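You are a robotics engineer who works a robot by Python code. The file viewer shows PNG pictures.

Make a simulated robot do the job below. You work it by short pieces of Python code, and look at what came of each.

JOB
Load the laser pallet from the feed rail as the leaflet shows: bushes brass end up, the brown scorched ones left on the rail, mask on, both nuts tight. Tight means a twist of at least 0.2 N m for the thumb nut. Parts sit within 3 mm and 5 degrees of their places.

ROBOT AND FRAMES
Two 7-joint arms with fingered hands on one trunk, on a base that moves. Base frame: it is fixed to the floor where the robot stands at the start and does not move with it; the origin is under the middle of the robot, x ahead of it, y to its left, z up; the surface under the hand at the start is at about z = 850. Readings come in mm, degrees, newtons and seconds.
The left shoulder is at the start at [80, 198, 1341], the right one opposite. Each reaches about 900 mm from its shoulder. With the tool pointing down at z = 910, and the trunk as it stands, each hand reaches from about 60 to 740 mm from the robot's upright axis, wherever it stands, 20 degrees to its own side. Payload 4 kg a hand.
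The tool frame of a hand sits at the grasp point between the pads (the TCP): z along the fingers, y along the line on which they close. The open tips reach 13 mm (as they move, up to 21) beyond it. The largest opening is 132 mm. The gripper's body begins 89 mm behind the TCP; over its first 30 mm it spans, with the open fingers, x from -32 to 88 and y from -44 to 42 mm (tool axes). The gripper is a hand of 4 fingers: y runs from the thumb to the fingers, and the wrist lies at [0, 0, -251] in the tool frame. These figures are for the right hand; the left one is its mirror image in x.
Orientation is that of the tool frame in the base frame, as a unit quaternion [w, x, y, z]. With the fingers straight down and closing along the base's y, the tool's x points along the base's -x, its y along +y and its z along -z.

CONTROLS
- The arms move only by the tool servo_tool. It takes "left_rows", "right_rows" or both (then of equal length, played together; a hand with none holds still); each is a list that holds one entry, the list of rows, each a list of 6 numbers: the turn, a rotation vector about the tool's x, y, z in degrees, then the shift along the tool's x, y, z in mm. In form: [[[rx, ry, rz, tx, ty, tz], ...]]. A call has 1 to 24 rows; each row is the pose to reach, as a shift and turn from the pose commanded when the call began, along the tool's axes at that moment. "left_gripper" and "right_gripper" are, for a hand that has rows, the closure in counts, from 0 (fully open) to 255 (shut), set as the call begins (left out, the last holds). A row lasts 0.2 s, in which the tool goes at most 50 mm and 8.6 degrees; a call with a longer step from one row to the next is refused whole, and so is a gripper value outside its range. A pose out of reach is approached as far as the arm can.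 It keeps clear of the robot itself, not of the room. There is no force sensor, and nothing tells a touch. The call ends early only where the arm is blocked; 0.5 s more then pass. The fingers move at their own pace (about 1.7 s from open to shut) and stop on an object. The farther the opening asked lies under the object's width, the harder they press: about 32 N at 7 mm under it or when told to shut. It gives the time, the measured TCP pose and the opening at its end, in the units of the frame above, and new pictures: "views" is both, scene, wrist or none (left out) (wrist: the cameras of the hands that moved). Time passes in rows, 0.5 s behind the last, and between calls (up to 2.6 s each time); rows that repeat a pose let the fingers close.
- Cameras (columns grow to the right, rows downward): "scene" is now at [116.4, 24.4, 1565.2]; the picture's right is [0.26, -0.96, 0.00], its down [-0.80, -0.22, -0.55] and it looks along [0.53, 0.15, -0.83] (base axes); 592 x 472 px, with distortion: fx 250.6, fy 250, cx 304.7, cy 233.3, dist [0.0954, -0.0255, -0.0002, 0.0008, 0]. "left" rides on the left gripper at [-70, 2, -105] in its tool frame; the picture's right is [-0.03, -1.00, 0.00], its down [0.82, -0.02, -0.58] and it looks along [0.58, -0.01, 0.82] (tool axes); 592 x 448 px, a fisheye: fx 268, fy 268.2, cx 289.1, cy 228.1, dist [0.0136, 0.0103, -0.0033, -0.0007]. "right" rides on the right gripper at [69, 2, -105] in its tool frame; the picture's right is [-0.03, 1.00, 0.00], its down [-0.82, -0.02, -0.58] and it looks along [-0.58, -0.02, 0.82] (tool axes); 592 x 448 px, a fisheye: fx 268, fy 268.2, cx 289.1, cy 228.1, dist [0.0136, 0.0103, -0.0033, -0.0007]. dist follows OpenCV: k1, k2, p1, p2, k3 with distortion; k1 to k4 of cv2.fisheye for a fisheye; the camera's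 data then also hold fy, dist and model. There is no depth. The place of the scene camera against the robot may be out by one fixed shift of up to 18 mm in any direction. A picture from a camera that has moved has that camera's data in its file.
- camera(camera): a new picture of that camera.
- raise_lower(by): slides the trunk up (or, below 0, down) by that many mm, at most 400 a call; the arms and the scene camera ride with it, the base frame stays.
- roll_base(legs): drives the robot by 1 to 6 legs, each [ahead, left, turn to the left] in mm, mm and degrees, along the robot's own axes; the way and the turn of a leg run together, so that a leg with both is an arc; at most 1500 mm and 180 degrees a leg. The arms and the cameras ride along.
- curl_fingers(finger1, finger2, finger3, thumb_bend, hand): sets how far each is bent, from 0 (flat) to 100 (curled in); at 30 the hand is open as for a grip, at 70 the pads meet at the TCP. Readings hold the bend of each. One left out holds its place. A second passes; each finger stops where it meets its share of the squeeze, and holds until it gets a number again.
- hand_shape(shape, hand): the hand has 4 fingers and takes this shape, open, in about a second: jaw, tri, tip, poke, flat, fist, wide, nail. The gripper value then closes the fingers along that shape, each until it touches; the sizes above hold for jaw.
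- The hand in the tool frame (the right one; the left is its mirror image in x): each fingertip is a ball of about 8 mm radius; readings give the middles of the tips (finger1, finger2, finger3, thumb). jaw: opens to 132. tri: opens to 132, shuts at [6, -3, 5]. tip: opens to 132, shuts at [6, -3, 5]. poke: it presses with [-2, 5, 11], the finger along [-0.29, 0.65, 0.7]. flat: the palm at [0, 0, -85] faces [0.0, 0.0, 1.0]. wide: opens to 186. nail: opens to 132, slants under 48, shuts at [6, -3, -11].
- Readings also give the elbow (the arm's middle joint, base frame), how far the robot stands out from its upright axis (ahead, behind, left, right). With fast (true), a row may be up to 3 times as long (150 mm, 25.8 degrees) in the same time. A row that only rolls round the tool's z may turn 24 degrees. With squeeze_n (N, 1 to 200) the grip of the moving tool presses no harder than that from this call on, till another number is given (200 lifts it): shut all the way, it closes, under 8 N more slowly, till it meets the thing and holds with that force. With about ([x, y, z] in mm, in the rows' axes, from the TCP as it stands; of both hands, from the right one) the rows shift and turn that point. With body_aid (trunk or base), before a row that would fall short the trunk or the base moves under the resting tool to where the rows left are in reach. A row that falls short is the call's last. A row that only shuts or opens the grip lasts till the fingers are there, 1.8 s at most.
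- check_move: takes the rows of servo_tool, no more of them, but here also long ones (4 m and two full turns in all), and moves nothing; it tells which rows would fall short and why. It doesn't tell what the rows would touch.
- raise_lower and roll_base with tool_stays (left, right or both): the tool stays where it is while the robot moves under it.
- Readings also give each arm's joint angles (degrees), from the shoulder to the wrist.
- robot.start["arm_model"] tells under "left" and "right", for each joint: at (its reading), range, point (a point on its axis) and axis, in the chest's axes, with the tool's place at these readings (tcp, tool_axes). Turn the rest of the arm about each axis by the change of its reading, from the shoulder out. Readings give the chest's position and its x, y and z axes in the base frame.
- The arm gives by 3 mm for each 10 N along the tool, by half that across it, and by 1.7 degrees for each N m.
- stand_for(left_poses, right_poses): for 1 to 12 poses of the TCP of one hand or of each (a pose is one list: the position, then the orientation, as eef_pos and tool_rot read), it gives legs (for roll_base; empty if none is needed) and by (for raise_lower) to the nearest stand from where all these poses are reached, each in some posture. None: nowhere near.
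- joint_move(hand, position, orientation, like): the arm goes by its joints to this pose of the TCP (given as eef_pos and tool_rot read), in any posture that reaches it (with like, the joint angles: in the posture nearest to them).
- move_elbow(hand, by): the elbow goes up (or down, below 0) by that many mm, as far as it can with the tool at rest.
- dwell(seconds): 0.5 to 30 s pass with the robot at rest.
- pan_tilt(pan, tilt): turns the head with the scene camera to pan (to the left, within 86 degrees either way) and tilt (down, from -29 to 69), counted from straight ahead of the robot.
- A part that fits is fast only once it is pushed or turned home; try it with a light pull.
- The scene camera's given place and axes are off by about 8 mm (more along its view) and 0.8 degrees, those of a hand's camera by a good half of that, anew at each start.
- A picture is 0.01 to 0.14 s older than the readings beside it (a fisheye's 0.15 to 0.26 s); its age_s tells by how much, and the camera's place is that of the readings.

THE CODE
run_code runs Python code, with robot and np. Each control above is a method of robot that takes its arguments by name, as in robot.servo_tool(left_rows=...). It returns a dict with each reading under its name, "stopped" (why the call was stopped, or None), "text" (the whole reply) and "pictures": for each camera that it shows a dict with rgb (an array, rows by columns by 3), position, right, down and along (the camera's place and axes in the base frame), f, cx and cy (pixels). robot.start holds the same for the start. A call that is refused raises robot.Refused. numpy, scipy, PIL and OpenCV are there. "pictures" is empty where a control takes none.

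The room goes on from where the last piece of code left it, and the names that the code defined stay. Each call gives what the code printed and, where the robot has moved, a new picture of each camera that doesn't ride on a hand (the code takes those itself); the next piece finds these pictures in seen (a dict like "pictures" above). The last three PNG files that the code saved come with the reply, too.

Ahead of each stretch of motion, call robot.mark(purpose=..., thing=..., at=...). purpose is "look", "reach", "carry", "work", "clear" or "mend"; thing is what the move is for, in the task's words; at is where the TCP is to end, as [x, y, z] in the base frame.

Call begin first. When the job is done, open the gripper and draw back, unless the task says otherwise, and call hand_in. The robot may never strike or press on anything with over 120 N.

Request:
begin()

```text
The code runs in /workdir/runs/start0.
time_s: 0.0
left_eef_pos: [172.4, 473.8, 985.7]
left_tool_rot: [-0.001, -0.001, 1.0, -0.001]
left_finger_gap: 131.8
left_shape: jaw
left_bend: [30.0, 30.0, 30.0, 30.0]
left_fingertips: [[-17.6, 73.9, 4.6], [18.4, 74.0, 5.4], [18.5, -74.4, 5.0], [-17.9, -73.9, 5.3]]
left_joint angles: [71.9, -50.5, 89.5, 79.1, 105.9, 163.8, 124.0]
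left_elbow: [80.1, 201.8, 1125.7]
right_eef_pos: [635.5, 8.0, 1078.0]
right_tool_rot: [-0.001, 0.0, 1.0, 0.0]
right_finger_gap: 132.1
right_shape: jaw
right_bend: [30.0, 30.0, 30.0, 30.0]
right_fingertips: [[18.3, 73.8, 5.3], [-18.9, 74.9, 5.0], [-18.4, -73.2, 4.7], [17.6, -74.4, 4.6]]
right_joint angles: [-20.2, 50.3, 25.1, 41.3, 110.6, 158.7, 40.8]
right_elbow: [363.2, -94.1, 1225.4]
trunk travel left (down, up): [-750.0, 90.0]
robot x, y, heading: [-2.3, -2.7, -0.1]
stands out: [697.0, 275.0, 558.0, 283.0]
chest position: [2.4, 1.2, 1339.6]
chest axes: [[1.0, 0.0, -0.0021], [0.0, 1.0, -0.001], [0.0021, 0.001, 1.0]]
head pan, tilt: [15.3, 56.5]
at 0 s; pictures: scene
```

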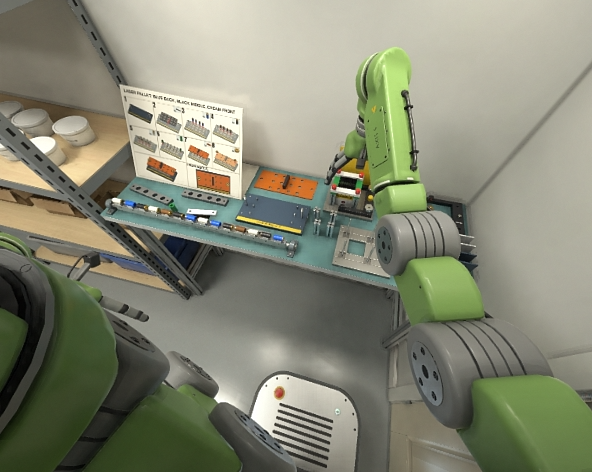

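```python
from PIL import Image
import cv2, json
def save(p,name,scale=2,crop=None):
    im=Image.fromarray(p['rgb'] if isinstance(p,dict) else p)
    if crop: im=im.crop(crop)
    im=im.resize((int(im.width*scale),int(im.height*scale)),Image.LANCZOS)
    im.save(name)
print(robot.start.keys())
print(robot.start['arm_model'])
s=robot.camera(camera='scene'); l=robot.camera(camera='left'); r=robot.camera(camera='right')
print(s['text'])
for k,v in r['pictures']['right'].items():
    if k!='rgb': print(k,v)
save(s['pictures']['scene'],'s.png',4,(90,70,480,310))
save(l['pictures']['left'],'l.png',2)
save(r['pictures']['right'],'r.png',2)
```

```text
dict_keys(['stopped', 'text', 'time_s', 'left_eef_pos', 'left_tool_rot', 'left_finger_gap', 'left_shape', 'left_bend', 'left_fingertips', 'left_joint angles', 'left_elbow', 'right_eef_pos', 'right_tool_rot', 'right_finger_gap', 'right_shape', 'right_bend', 'right_fingertips', 'right_joint angles', 'right_elbow', 'trunk travel left (down, up)', 'robot x, y, heading', 'stands out', 'chest position', 'chest axes', 'head pan, tilt', 'pictures', 'arm_model'])
{'left': {'at': [71.85, -50.52, 89.52, 79.06, 105.92, 163.83, 124.02], 'range': [[-107.0, 107.0], [-66.0, 124.0], [-26.0, 95.0], [2.0, 147.0], [-164.0, 164.0], [-164.0, 164.0], [-172.0, 172.0]], 'point': [[77.0, 196.0, 100.6], [77.2, 196.1, 0.5], [37.1, 73.1, -106.5], [78.9, 200.2, -214.1], [111.0, 298.2, -199.8], [167.8, 472.1, -101.9], [168.1, 472.2, -171.9]], 'axis': [[-0.0021, -0.001, 1.0], [0.9503, -0.3115, 0.0016], [0.9503, -0.3115, 0.0016], [0.9503, -0.3115, 0.0016], [-0.2739, -0.8381, -0.4719], [-0.4861, -0.7182, 0.4978], [-0.0031, -0.0012, 1.0]], 'slides': [False, False, False, False, False, False, False], 'tcp': [168.6, 472.4, -353.2], 'tool_axes': [[-1.0, 0.0001, -0.0031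], [0.0001, 1.0, 0.0012], [0.0031, 0.0012, -1.0]]}, 'right': {'at': [-20.22, 50.33, 25.12, 41.29, 110.57, 158.74, 40.79], 'range': [[-107.0, 107.0], [-66.0, 124.0], [-26.0, 95.0], [2.0, 147.0], [-164.0, 164.0], [-164.0, 164.0], [-172.0, 172.0]], 'point': [[77.0, -199.0, 100.1], [77.2, -198.9, 0.1], [198.7, -154.1, -106.8], [359.8, -94.8, -113.7], [456.8, -59.1, -101.7], [630.5, 4.9, -8.0], [630.7, 5.0, -78.0]], 'axis': [[0.0021, 0.001, -1.0], [0.3457, -0.9384, -0.0003], [0.3457, -0.9384, -0.0003], [0.3457, -0.9384, -0.0003], [0.8371, 0.3082, 0.452], [0.6573, 0.5665, -0.497], [0.0034, 0.0016, -1.0]], 'slides': [False, False, False, False, False, False, False], 'tcp': [631.3, 5.3, -259.3], 'tool_axes': [[-1.0, 0.0001, -0.0034], [0.0001, 1.0, 0.0016], [0.0034, 0.0016, -1.0]]}}
taken
position [ 566.4    8.6 1183.3]
right [ 0.0259  0.9997 -0.0018]
down [ 0.8154 -0.02    0.5785]
along [ 0.5783 -0.0164 -0.8156]
f 268.0
cx 289.1
cy 228.1
fy 268.2
dist [ 0.0136  0.0103 -0.0033 -0.0007]
model fisheye
age_s 0.25
at 0 s; pictures: s.png, l.png, r.png
```

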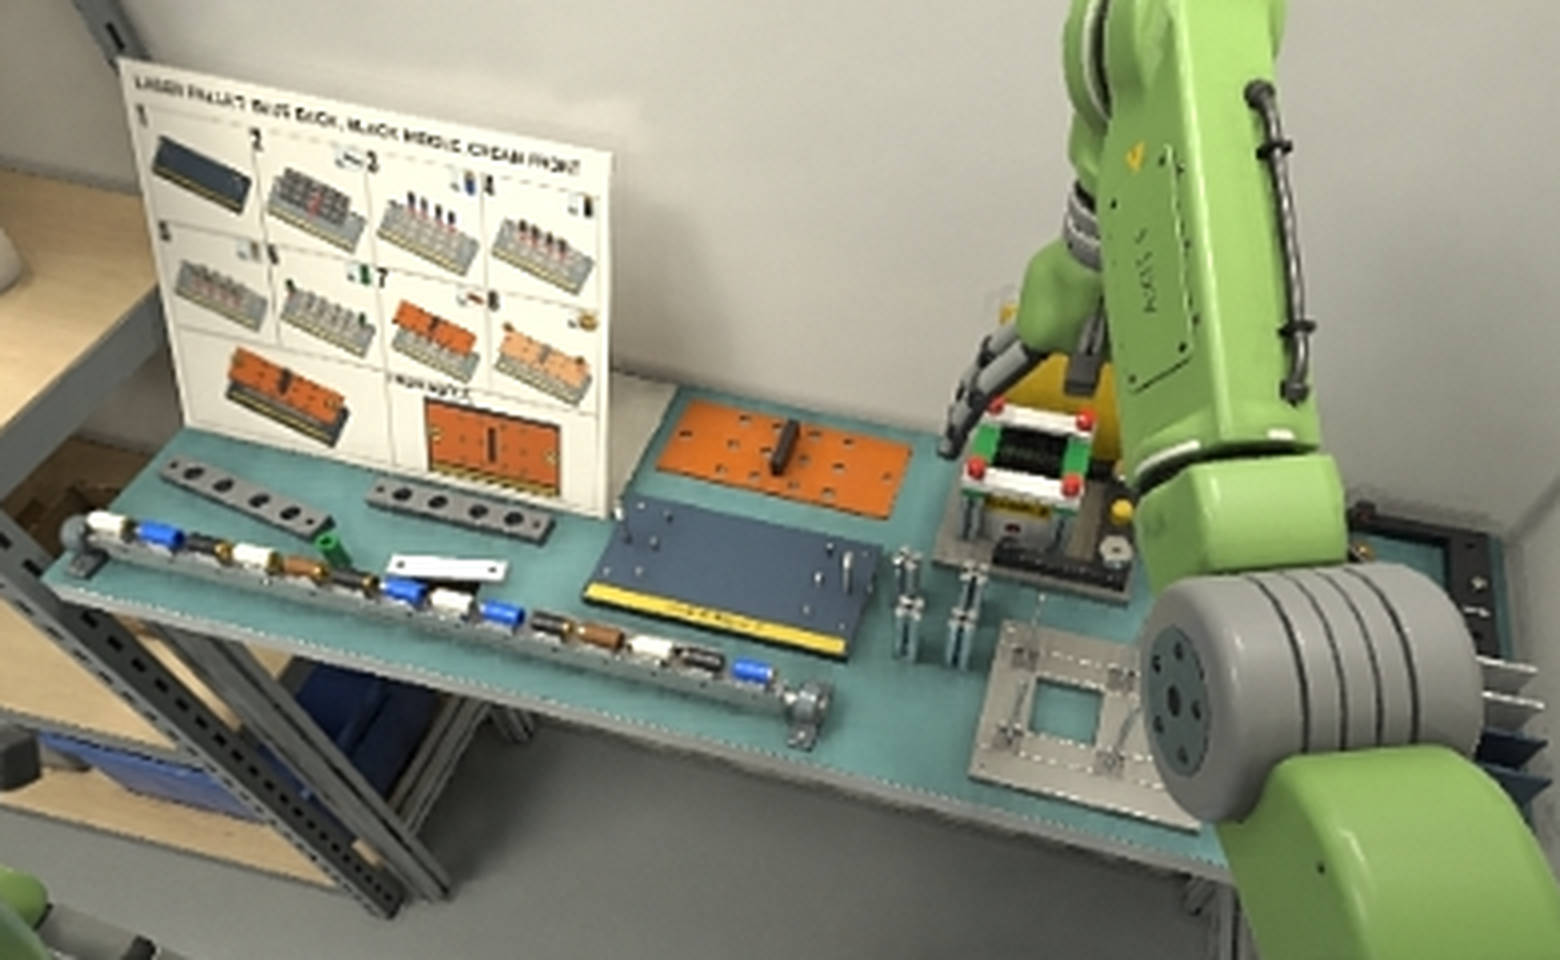

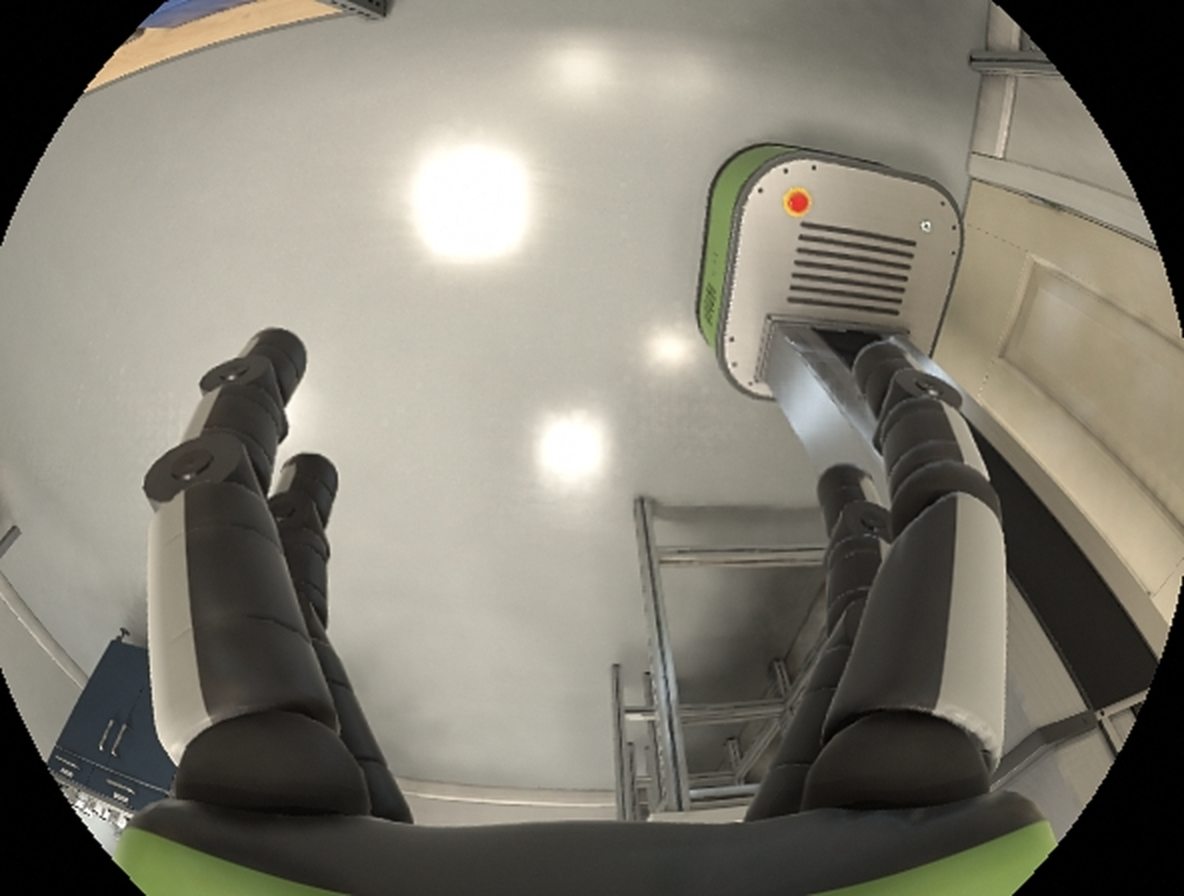

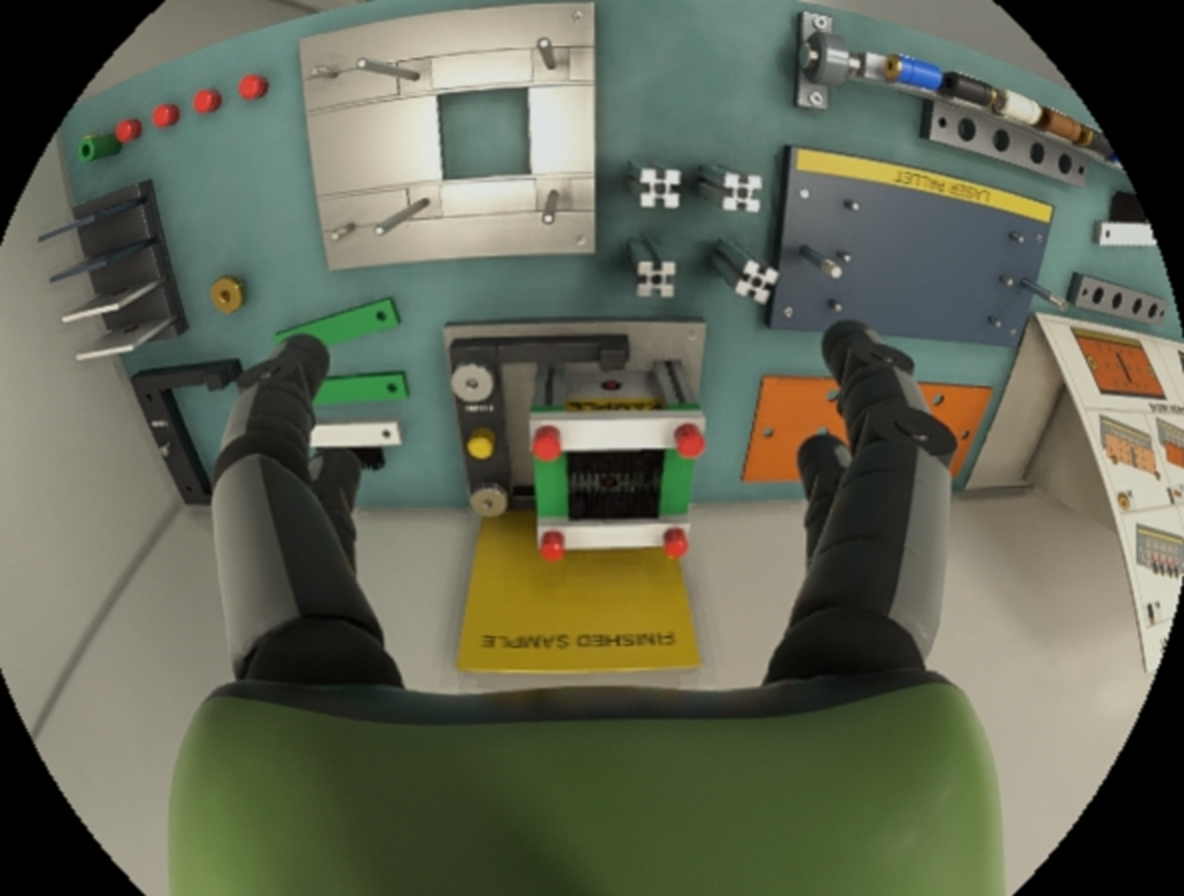

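```python
from scipy.spatial.transform import Rotation as R
def camR(p): 
    M=np.array([p['right'],p['down'],p['along']],float).T
    U,_,Vt=np.linalg.svd(M); return U@Vt
def Kof(p): return np.array([[p['f'],0,p['cx']],[0,p.get('fy',p['f']),p['cy']],[0,0,1.]])
def proj(p,P):
    P=np.atleast_2d(np.array(P,float)); c=(P-np.array(p['position']))@camR(p)
    d=np.array(p['dist'],float)
    if p.get('model')=='fisheye':
        r=np.hypot(c[:,0],c[:,1]); th=np.arctan2(r,c[:,2])
        td=th*(1+d[0]*th**2+d[1]*th**4+d[2]*th**6+d[3]*th**8)
        k=td/np.maximum(r,1e-9); x=c[:,0]*k; y=c[:,1]*k
    else:
        a=c[:,0]/c[:,2]; b=c[:,1]/c[:,2]; r2=a*a+b*b
        k=1+d[0]*r2+d[1]*r2**2+d[4]*r2**3
        x=a*k+2*d[2]*a*b+d[3]*(r2+2*a*a); y=b*k+d[2]*(r2+2*b*b)+2*d[3]*a*b
        bad=(c[:,2]<=0)|(r2>3.0); x[bad]=-99;y[bad]=-99
    return np.c_[p['f']*x+p['cx'],p.get('fy',p['f'])*y+p['cy']]
def ray(p,uv):
    uv=np.atleast_2d(np.array(uv,float)); d=np.array(p['dist'],float)
    if p.get('model')=='fisheye':
        x=(uv[:,0]-p['cx'])/p['f']; y=(uv[:,1]-p['cy'])/p['fy']; td=np.hypot(x,y); th=td.copy()
        for _ in range(20): th=td/(1+d[0]*th**2+d[1]*th**4+d[2]*th**6+d[3]*th**8)
        k=np.sin(th)/np.maximum(td,1e-9); c=np.c_[x*k,y*k,np.cos(th)]
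    else:
        n=cv2.undistortPoints(uv.reshape(-1,1,2),Kof(p),d).reshape(-1,2); c=np.c_[n,np.ones(len(n))]
        c/=np.linalg.norm(c,axis=1)[:,None]
    return c@camR(p).T
def onz(p,uv,z):
    d=ray(p,uv); o=np.array(p['position']); t=(z-o[2])/d[:,2]; return o+d*t[:,None]
def tri(obs):
    A=np.zeros((3,3));b=np.zeros(3)
    for p,uv in obs:
        d=ray(p,uv)[0]; M=np.eye(3)-np.outer(d,d); A+=M; b+=M@np.array(p['position'])
    X=np.linalg.solve(A,b)
    return X,[np.round(proj(p,X)[0]-np.array(uv),1) for p,uv in obs]
def ortho(p,z,x0,x1,y0,y1,s=2,grid=50,name=None):
    # up = +x, left = +y
    H=int((x1-x0)*s);W=int((y1-y0)*s)
    ii,jj=np.mgrid[0:H,0:W]; X=x1-(ii+.5)/s; Y=y1-(jj+.5)/s
    uv=proj(p,np.c_[X.ravel(),Y.ravel(),np.full(X.size,z)]).astype(np.float32)
    im=cv2.remap(p['rgb'],uv[:,0].reshape(H,W),uv[:,1].reshape(H,W),cv2.INTER_CUBIC)
    if grid:
        ov=im.copy()
        for x in range(int(np.ceil(x0/grid)*grid),int(x1)+1,grid):
            i=int((x1-x)*s); cv2.line(ov,(0,i),(W,i),(255,255,0),1); cv2.putText(im,str(x),(2,i-2),0,0.45,(255,0,0),1);cv2.putText(ov,str(x),(2,i-2),0,0.45,(255,0,0),1)
        for y in range(int(np.ceil(y0/grid)*grid),int(y1)+1,grid):
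            j=int((y1-y)*s); cv2.line(ov,(j,0),(j,H),(255,255,0),1); cv2.putText(im,str(y),(j+2,12),0,0.45,(255,0,0),1);cv2.putText(ov,str(y),(j+2,12),0,0.45,(255,0,0),1)
        im=cv2.addWeighted(im,0.7,ov,0.3,0)
    if name: Image.fromarray(im).save(name)
    return im
S0=s['pictures']['scene']; R0=r['pictures']['right']
print({k:v for k,v in S0.items() if k!='rgb'})
ortho(S0,850,400,900,-400,750,1.5,name='a.png')
ortho(R0,850,400,900,-400,750,1.5,name='b.png')
save(S0,'c.png',10,(115,80,250,205))
```

```text
{'position': array([ 116.4,   24.4, 1565.2]), 'right': array([ 2.646e-01, -9.644e-01,  5.000e-04]), 'down': array([-0.8049, -0.2211, -0.5507]), 'along': array([ 0.5312,  0.1453, -0.8347]), 'f': 250.6, 'cx': 304.7, 'cy': 233.3, 'fy': 250.0, 'dist': array([ 0.0954, -0.0255, -0.0002,  0.0008,  0.    ]), 'model': 'radial', 'age_s': 0.024}
at 0 s; pictures: a.png, b.png, c.png
```

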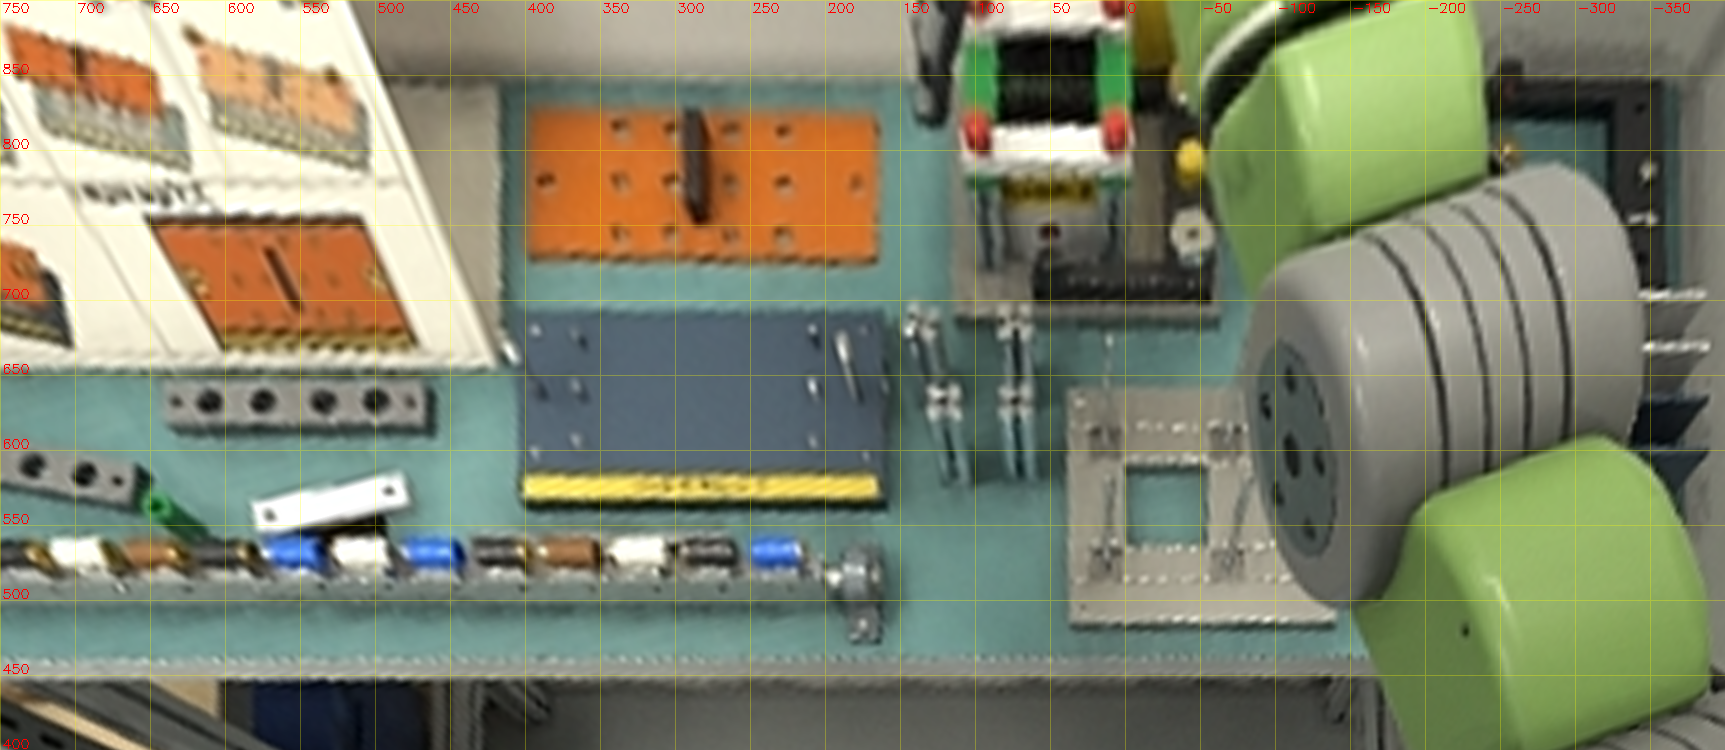

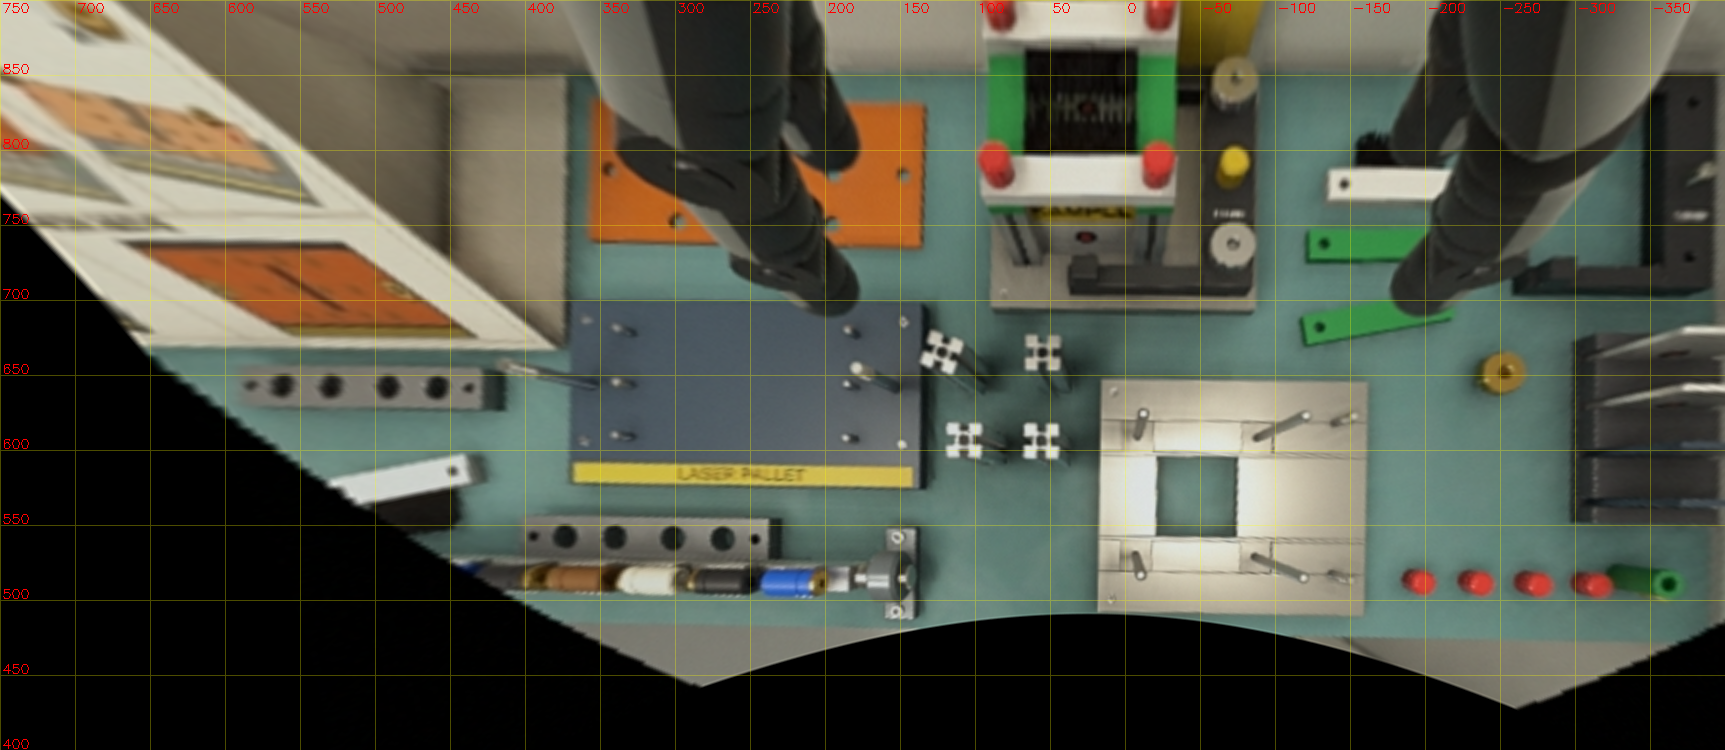

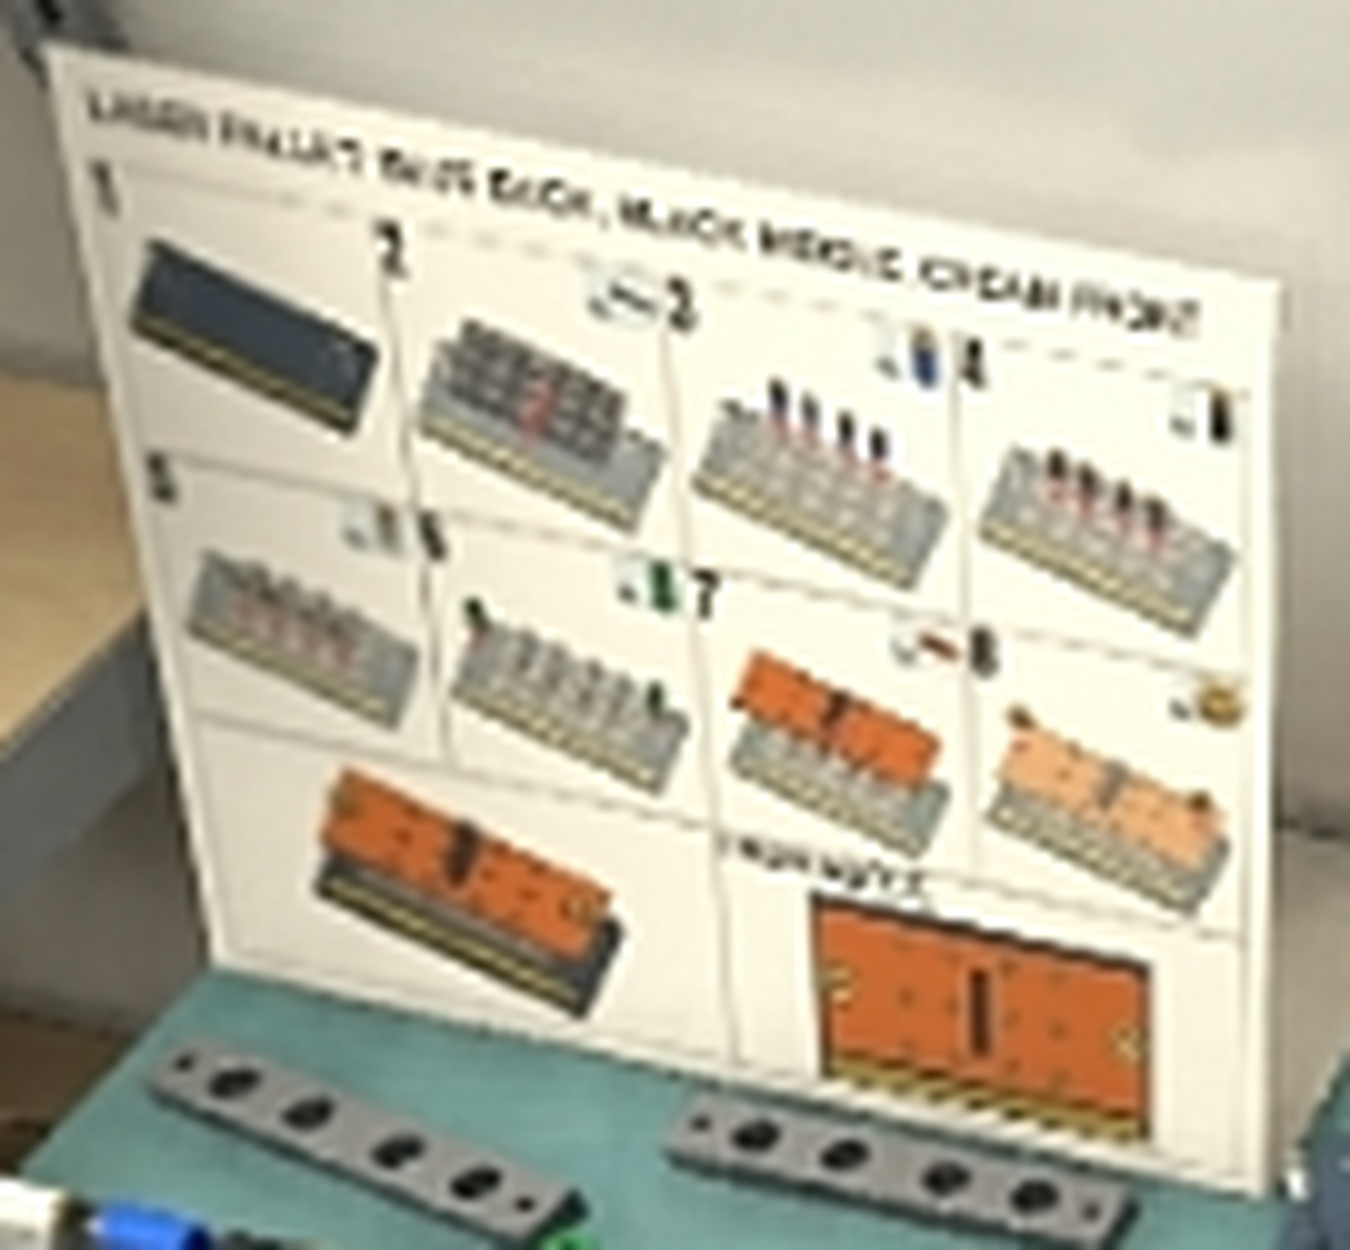

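```python
np.set_printoptions(precision=1,suppress=True,linewidth=160)
print('shelf post foot',onz(S0,[[188,298],[200,293],[387,398],[358,440],[290,372]],0))
print('table corner',onz(S0,[[101,214],[137,176],[395,283]],850))
# pallet corners in both cameras
pairs={'FL':((90+583/4,70+597/4),(1053/2,205/2)),'FR':((90+846/4,70+655/4),(793/2,146/2)),'BR':((90+882/4,70+546/4),(771/2,324/2)),'maskFR':((90+892/4,70+517/4),(762/2,377/2)),'maskBR':((90+912/4,70+448/4),(744/2,479/2)),'plateFL':((90+970/4,70+775/4),(594/2,3/2))}
for k,(a,b) in pairs.items(): print(k,tri([(S0,np.array(a)-.5),(R0,np.array(b)-.5)]))
ortho(S0,850,380,900,150,1000,2,name='a.png')
save(R0,'b.png',5,(370,0,592,260))
save(R0,'c.png',5,(0,20,230,270))
```

```text
shelf post foot [[ 449.1  873.4    0. ]
 [ 496.5  818.3    0. ]
 [ 255.8 -370.3    0. ]
 [  56.8 -251.     0. ]
 [ 227.8  136.4    0. ]]
table corner [[ 462.9  843.9  850. ]
 [ 655.9  842.6  850. ]
 [ 471.2 -157.8  850. ]]
FL (array([581.7, 413.9, 815.1]), [array([0.9, 1.7]), array([2.6, 3. ])])
FR (array([577.1, 156.1, 828.6]), [array([2.1, 1.7]), array([6.6, 2.9])])
BR (array([713.5, 159.3, 815.2]), [array([1.9, 2. ]), array([5.8, 3.6])])
maskFR (array([769.9, 164.8, 794. ]), [array([1.4, 1.8]), array([4.3, 3.2])])
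maskBR (array([919. , 181.3, 742.6]), [array([0.6, 1.5]), array([2. , 2.6])])
plateFL (array([490.1,  27.1, 839. ]), [array([2.6, 0.7]), array([7.5, 0. ])])
at 0 s; pictures: a.png, b.png, c.png
```

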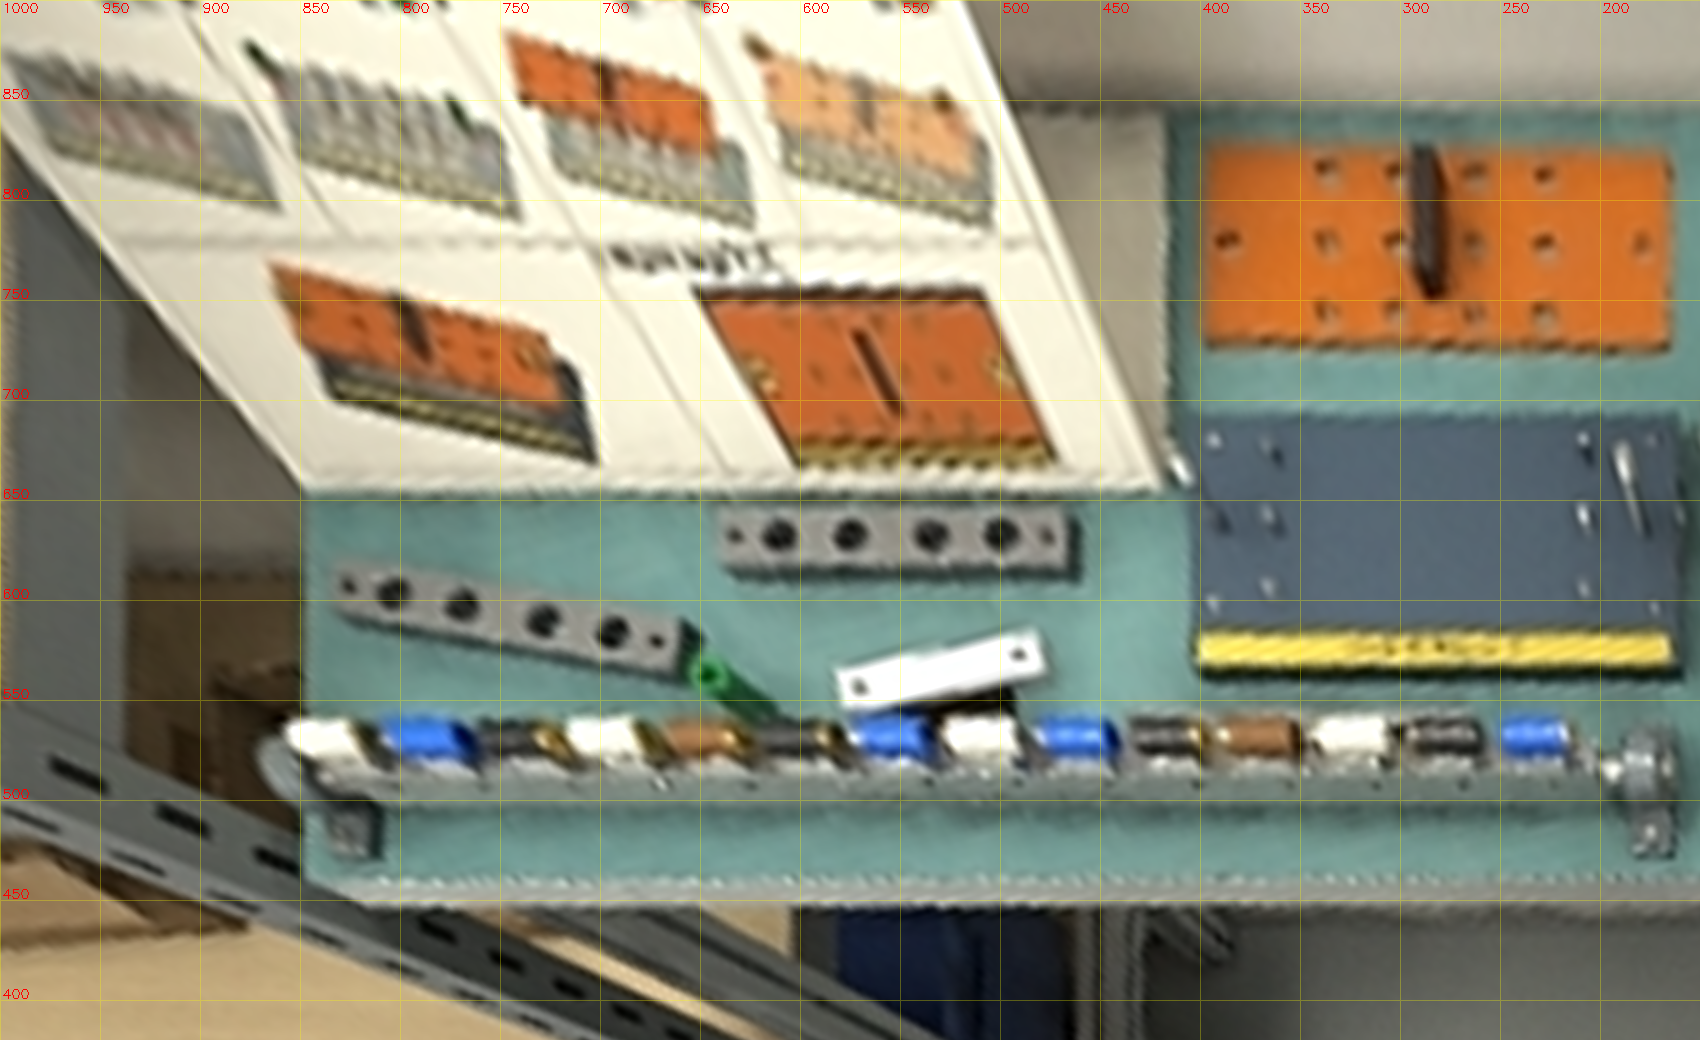

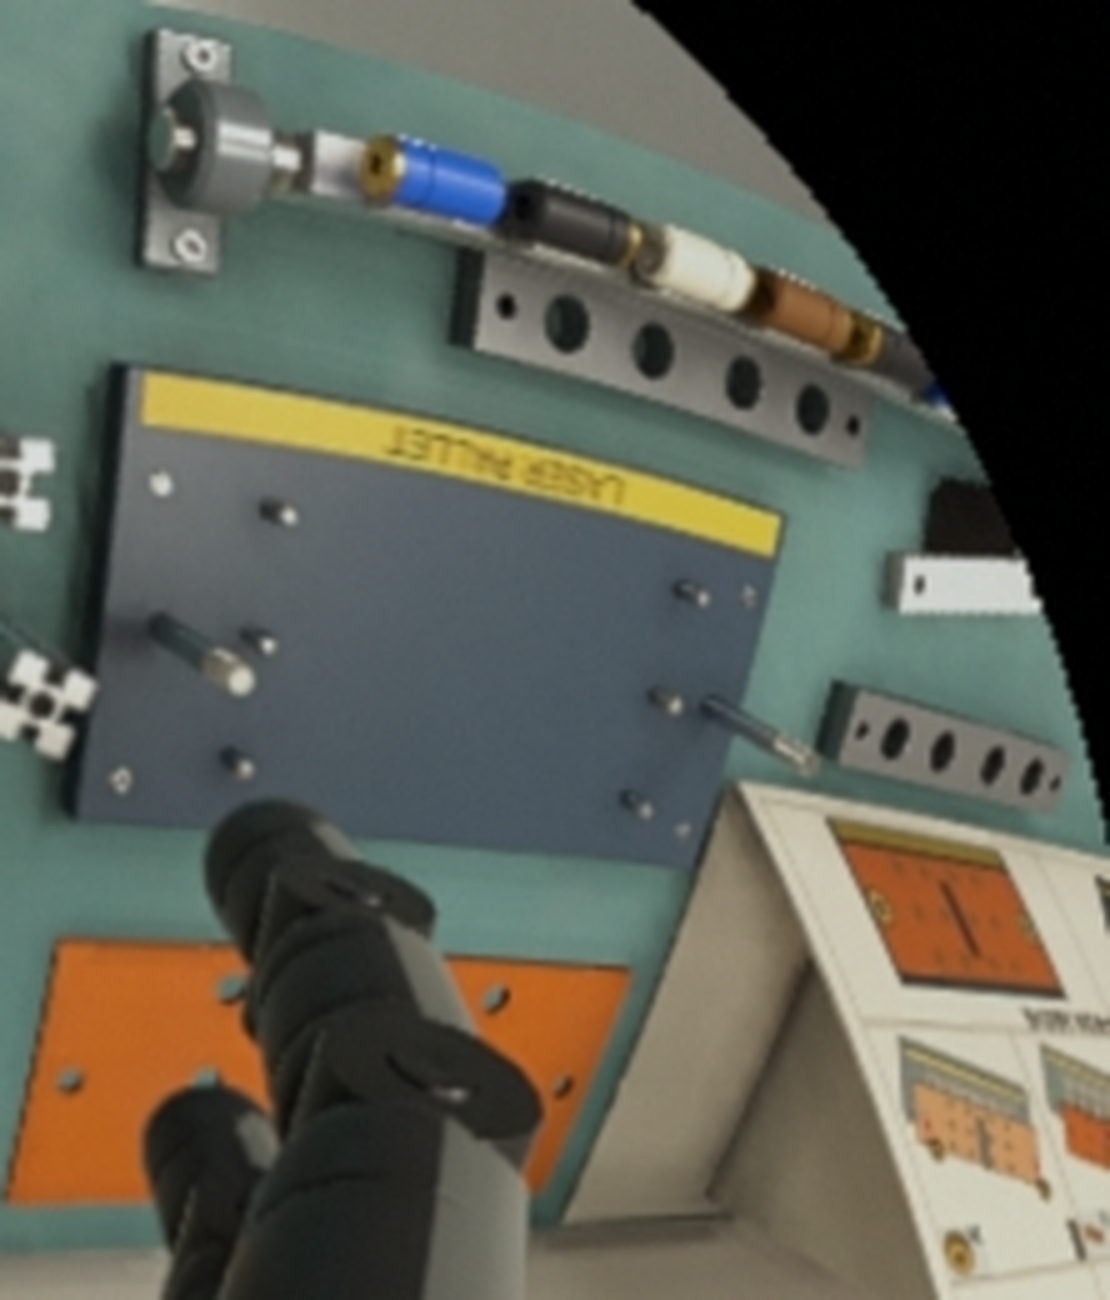

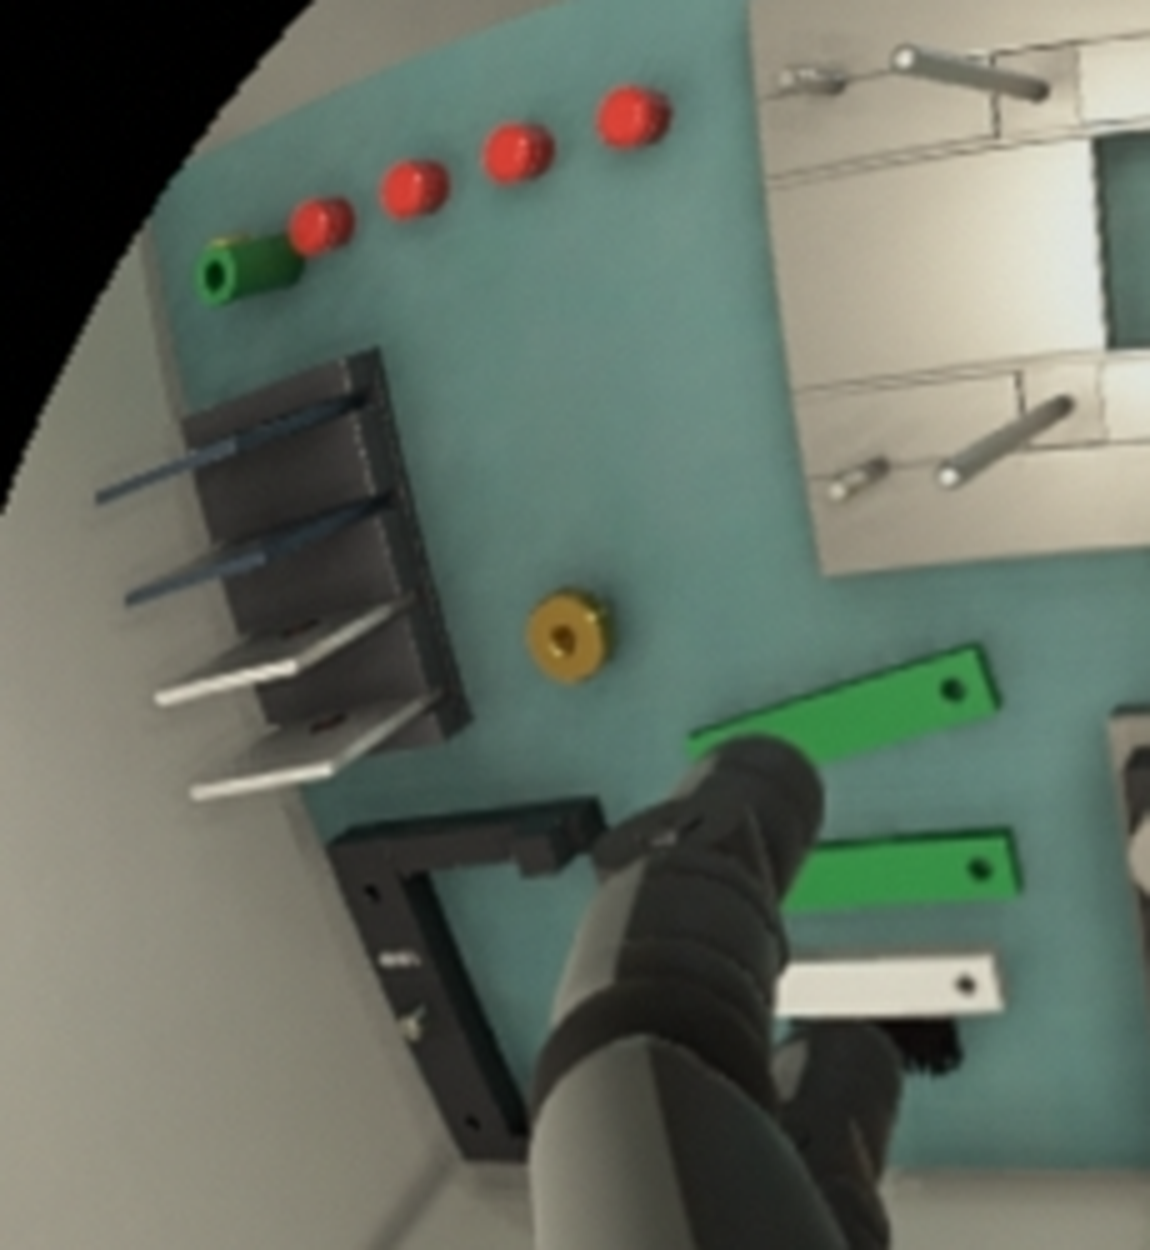

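```python
from scipy.optimize import least_squares
AM=robot.start['arm_model']
def fk(h,q):
    m=AM[h]; T=np.eye(3); t=np.zeros(3); pts=[]
    for i in range(7):
        a=np.array(m['axis'][i]); a=a/np.linalg.norm(a); p=np.array(m['point'][i])
        pts.append(T@p+t)
        Ri=R.from_rotvec(a*np.radians(q[i]-m['at'][i])).as_matrix()
        t=T@(p-Ri@p)+t; T=T@Ri
    return T@np.array(m['tcp'])+t, T@np.array(m['tool_axes']).T, np.array(pts)
def ik(h,P,Rm,chest,q0=None,n=1,margin=3,rng=np.random.default_rng(0)):
    m=AM[h]; lo,hi=np.array(m['range']).T; lo=lo+margin;hi=hi-margin
    Pc=np.array(P)-np.array(chest); out=[]
    for k in range(n):
        qs=np.clip(q0 if (q0 is not None and k==0) else rng.uniform(lo,hi),lo+.01,hi-.01)
        def f(q):
            p,T,_=fk(h,q); return np.r_[p-Pc,R.from_matrix(T@Rm.T).as_rotvec()*300,(q-qs)*0.003]
        sol=least_squares(f,qs,bounds=(lo,hi),max_nfev=60)
        e=np.linalg.norm(sol.fun[:6])
        if e<2: out.append(sol.x)
    return out
def q2R(q): return R.from_quat([q[1],q[2],q[3],q[0]]).as_matrix()
def R2q(M): x=R.from_matrix(M).as_quat(); return [float(x[3]),float(x[0]),float(x[1]),float(x[2])]
def Rx(a): return R.from_euler('x',a,degrees=True).as_matrix()
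def Ry(a): return R.from_euler('y',a,degrees=True).as_matrix()
def Rz(a): return R.from_euler('z',a,degrees=True).as_matrix()
D0=np.diag([-1.,1,-1])
def down(yaw): return Rz(yaw)@D0
for h in ['left','right']:
    p,T,pts=fk(h,AM[h]['at']); print(pts); print(np.linalg.norm(np.diff(pts,axis=0),axis=1))
print(robot.stand_for(right_poses=[[540,320,860]+R2q(down(90)),[780,250,880]+R2q(down(0)),[800,-250,860]+R2q(down(0)),[500,-320,880]+R2q(down(0))],left_poses=[[640,490,860]+R2q(down(-90)),[585,720,860]+R2q(down(-90))])['text'])
save(S0,'a.png',4,(0,0,260,330))
```

```text
[[  77.   196.   100.6]
 [  77.2  196.1    0.5]
 [  37.1   73.1 -106.5]
 [  78.9  200.2 -214.1]
 [ 111.   298.2 -199.8]
 [ 167.8  472.1 -101.9]
 [ 168.1  472.2 -171.9]]
[100.1 167.9 171.7 104.1 207.5  70. ]
[[  77.  -199.   100.1]
 [  77.2 -198.9    0.1]
 [ 198.7 -154.1 -106.8]
 [ 359.8  -94.8 -113.7]
 [ 456.8  -59.1 -101.7]
 [ 630.5    4.9   -8. ]
 [ 630.7    5.   -78. ]]
[100.  167.9 171.8 104.1 207.5  70. ]
legs: [[225.0, 150.0, 0.0], [0.0, 0.0, 15.0]]
by: -100.0
at 0 s; pictures: scene, a.png
```

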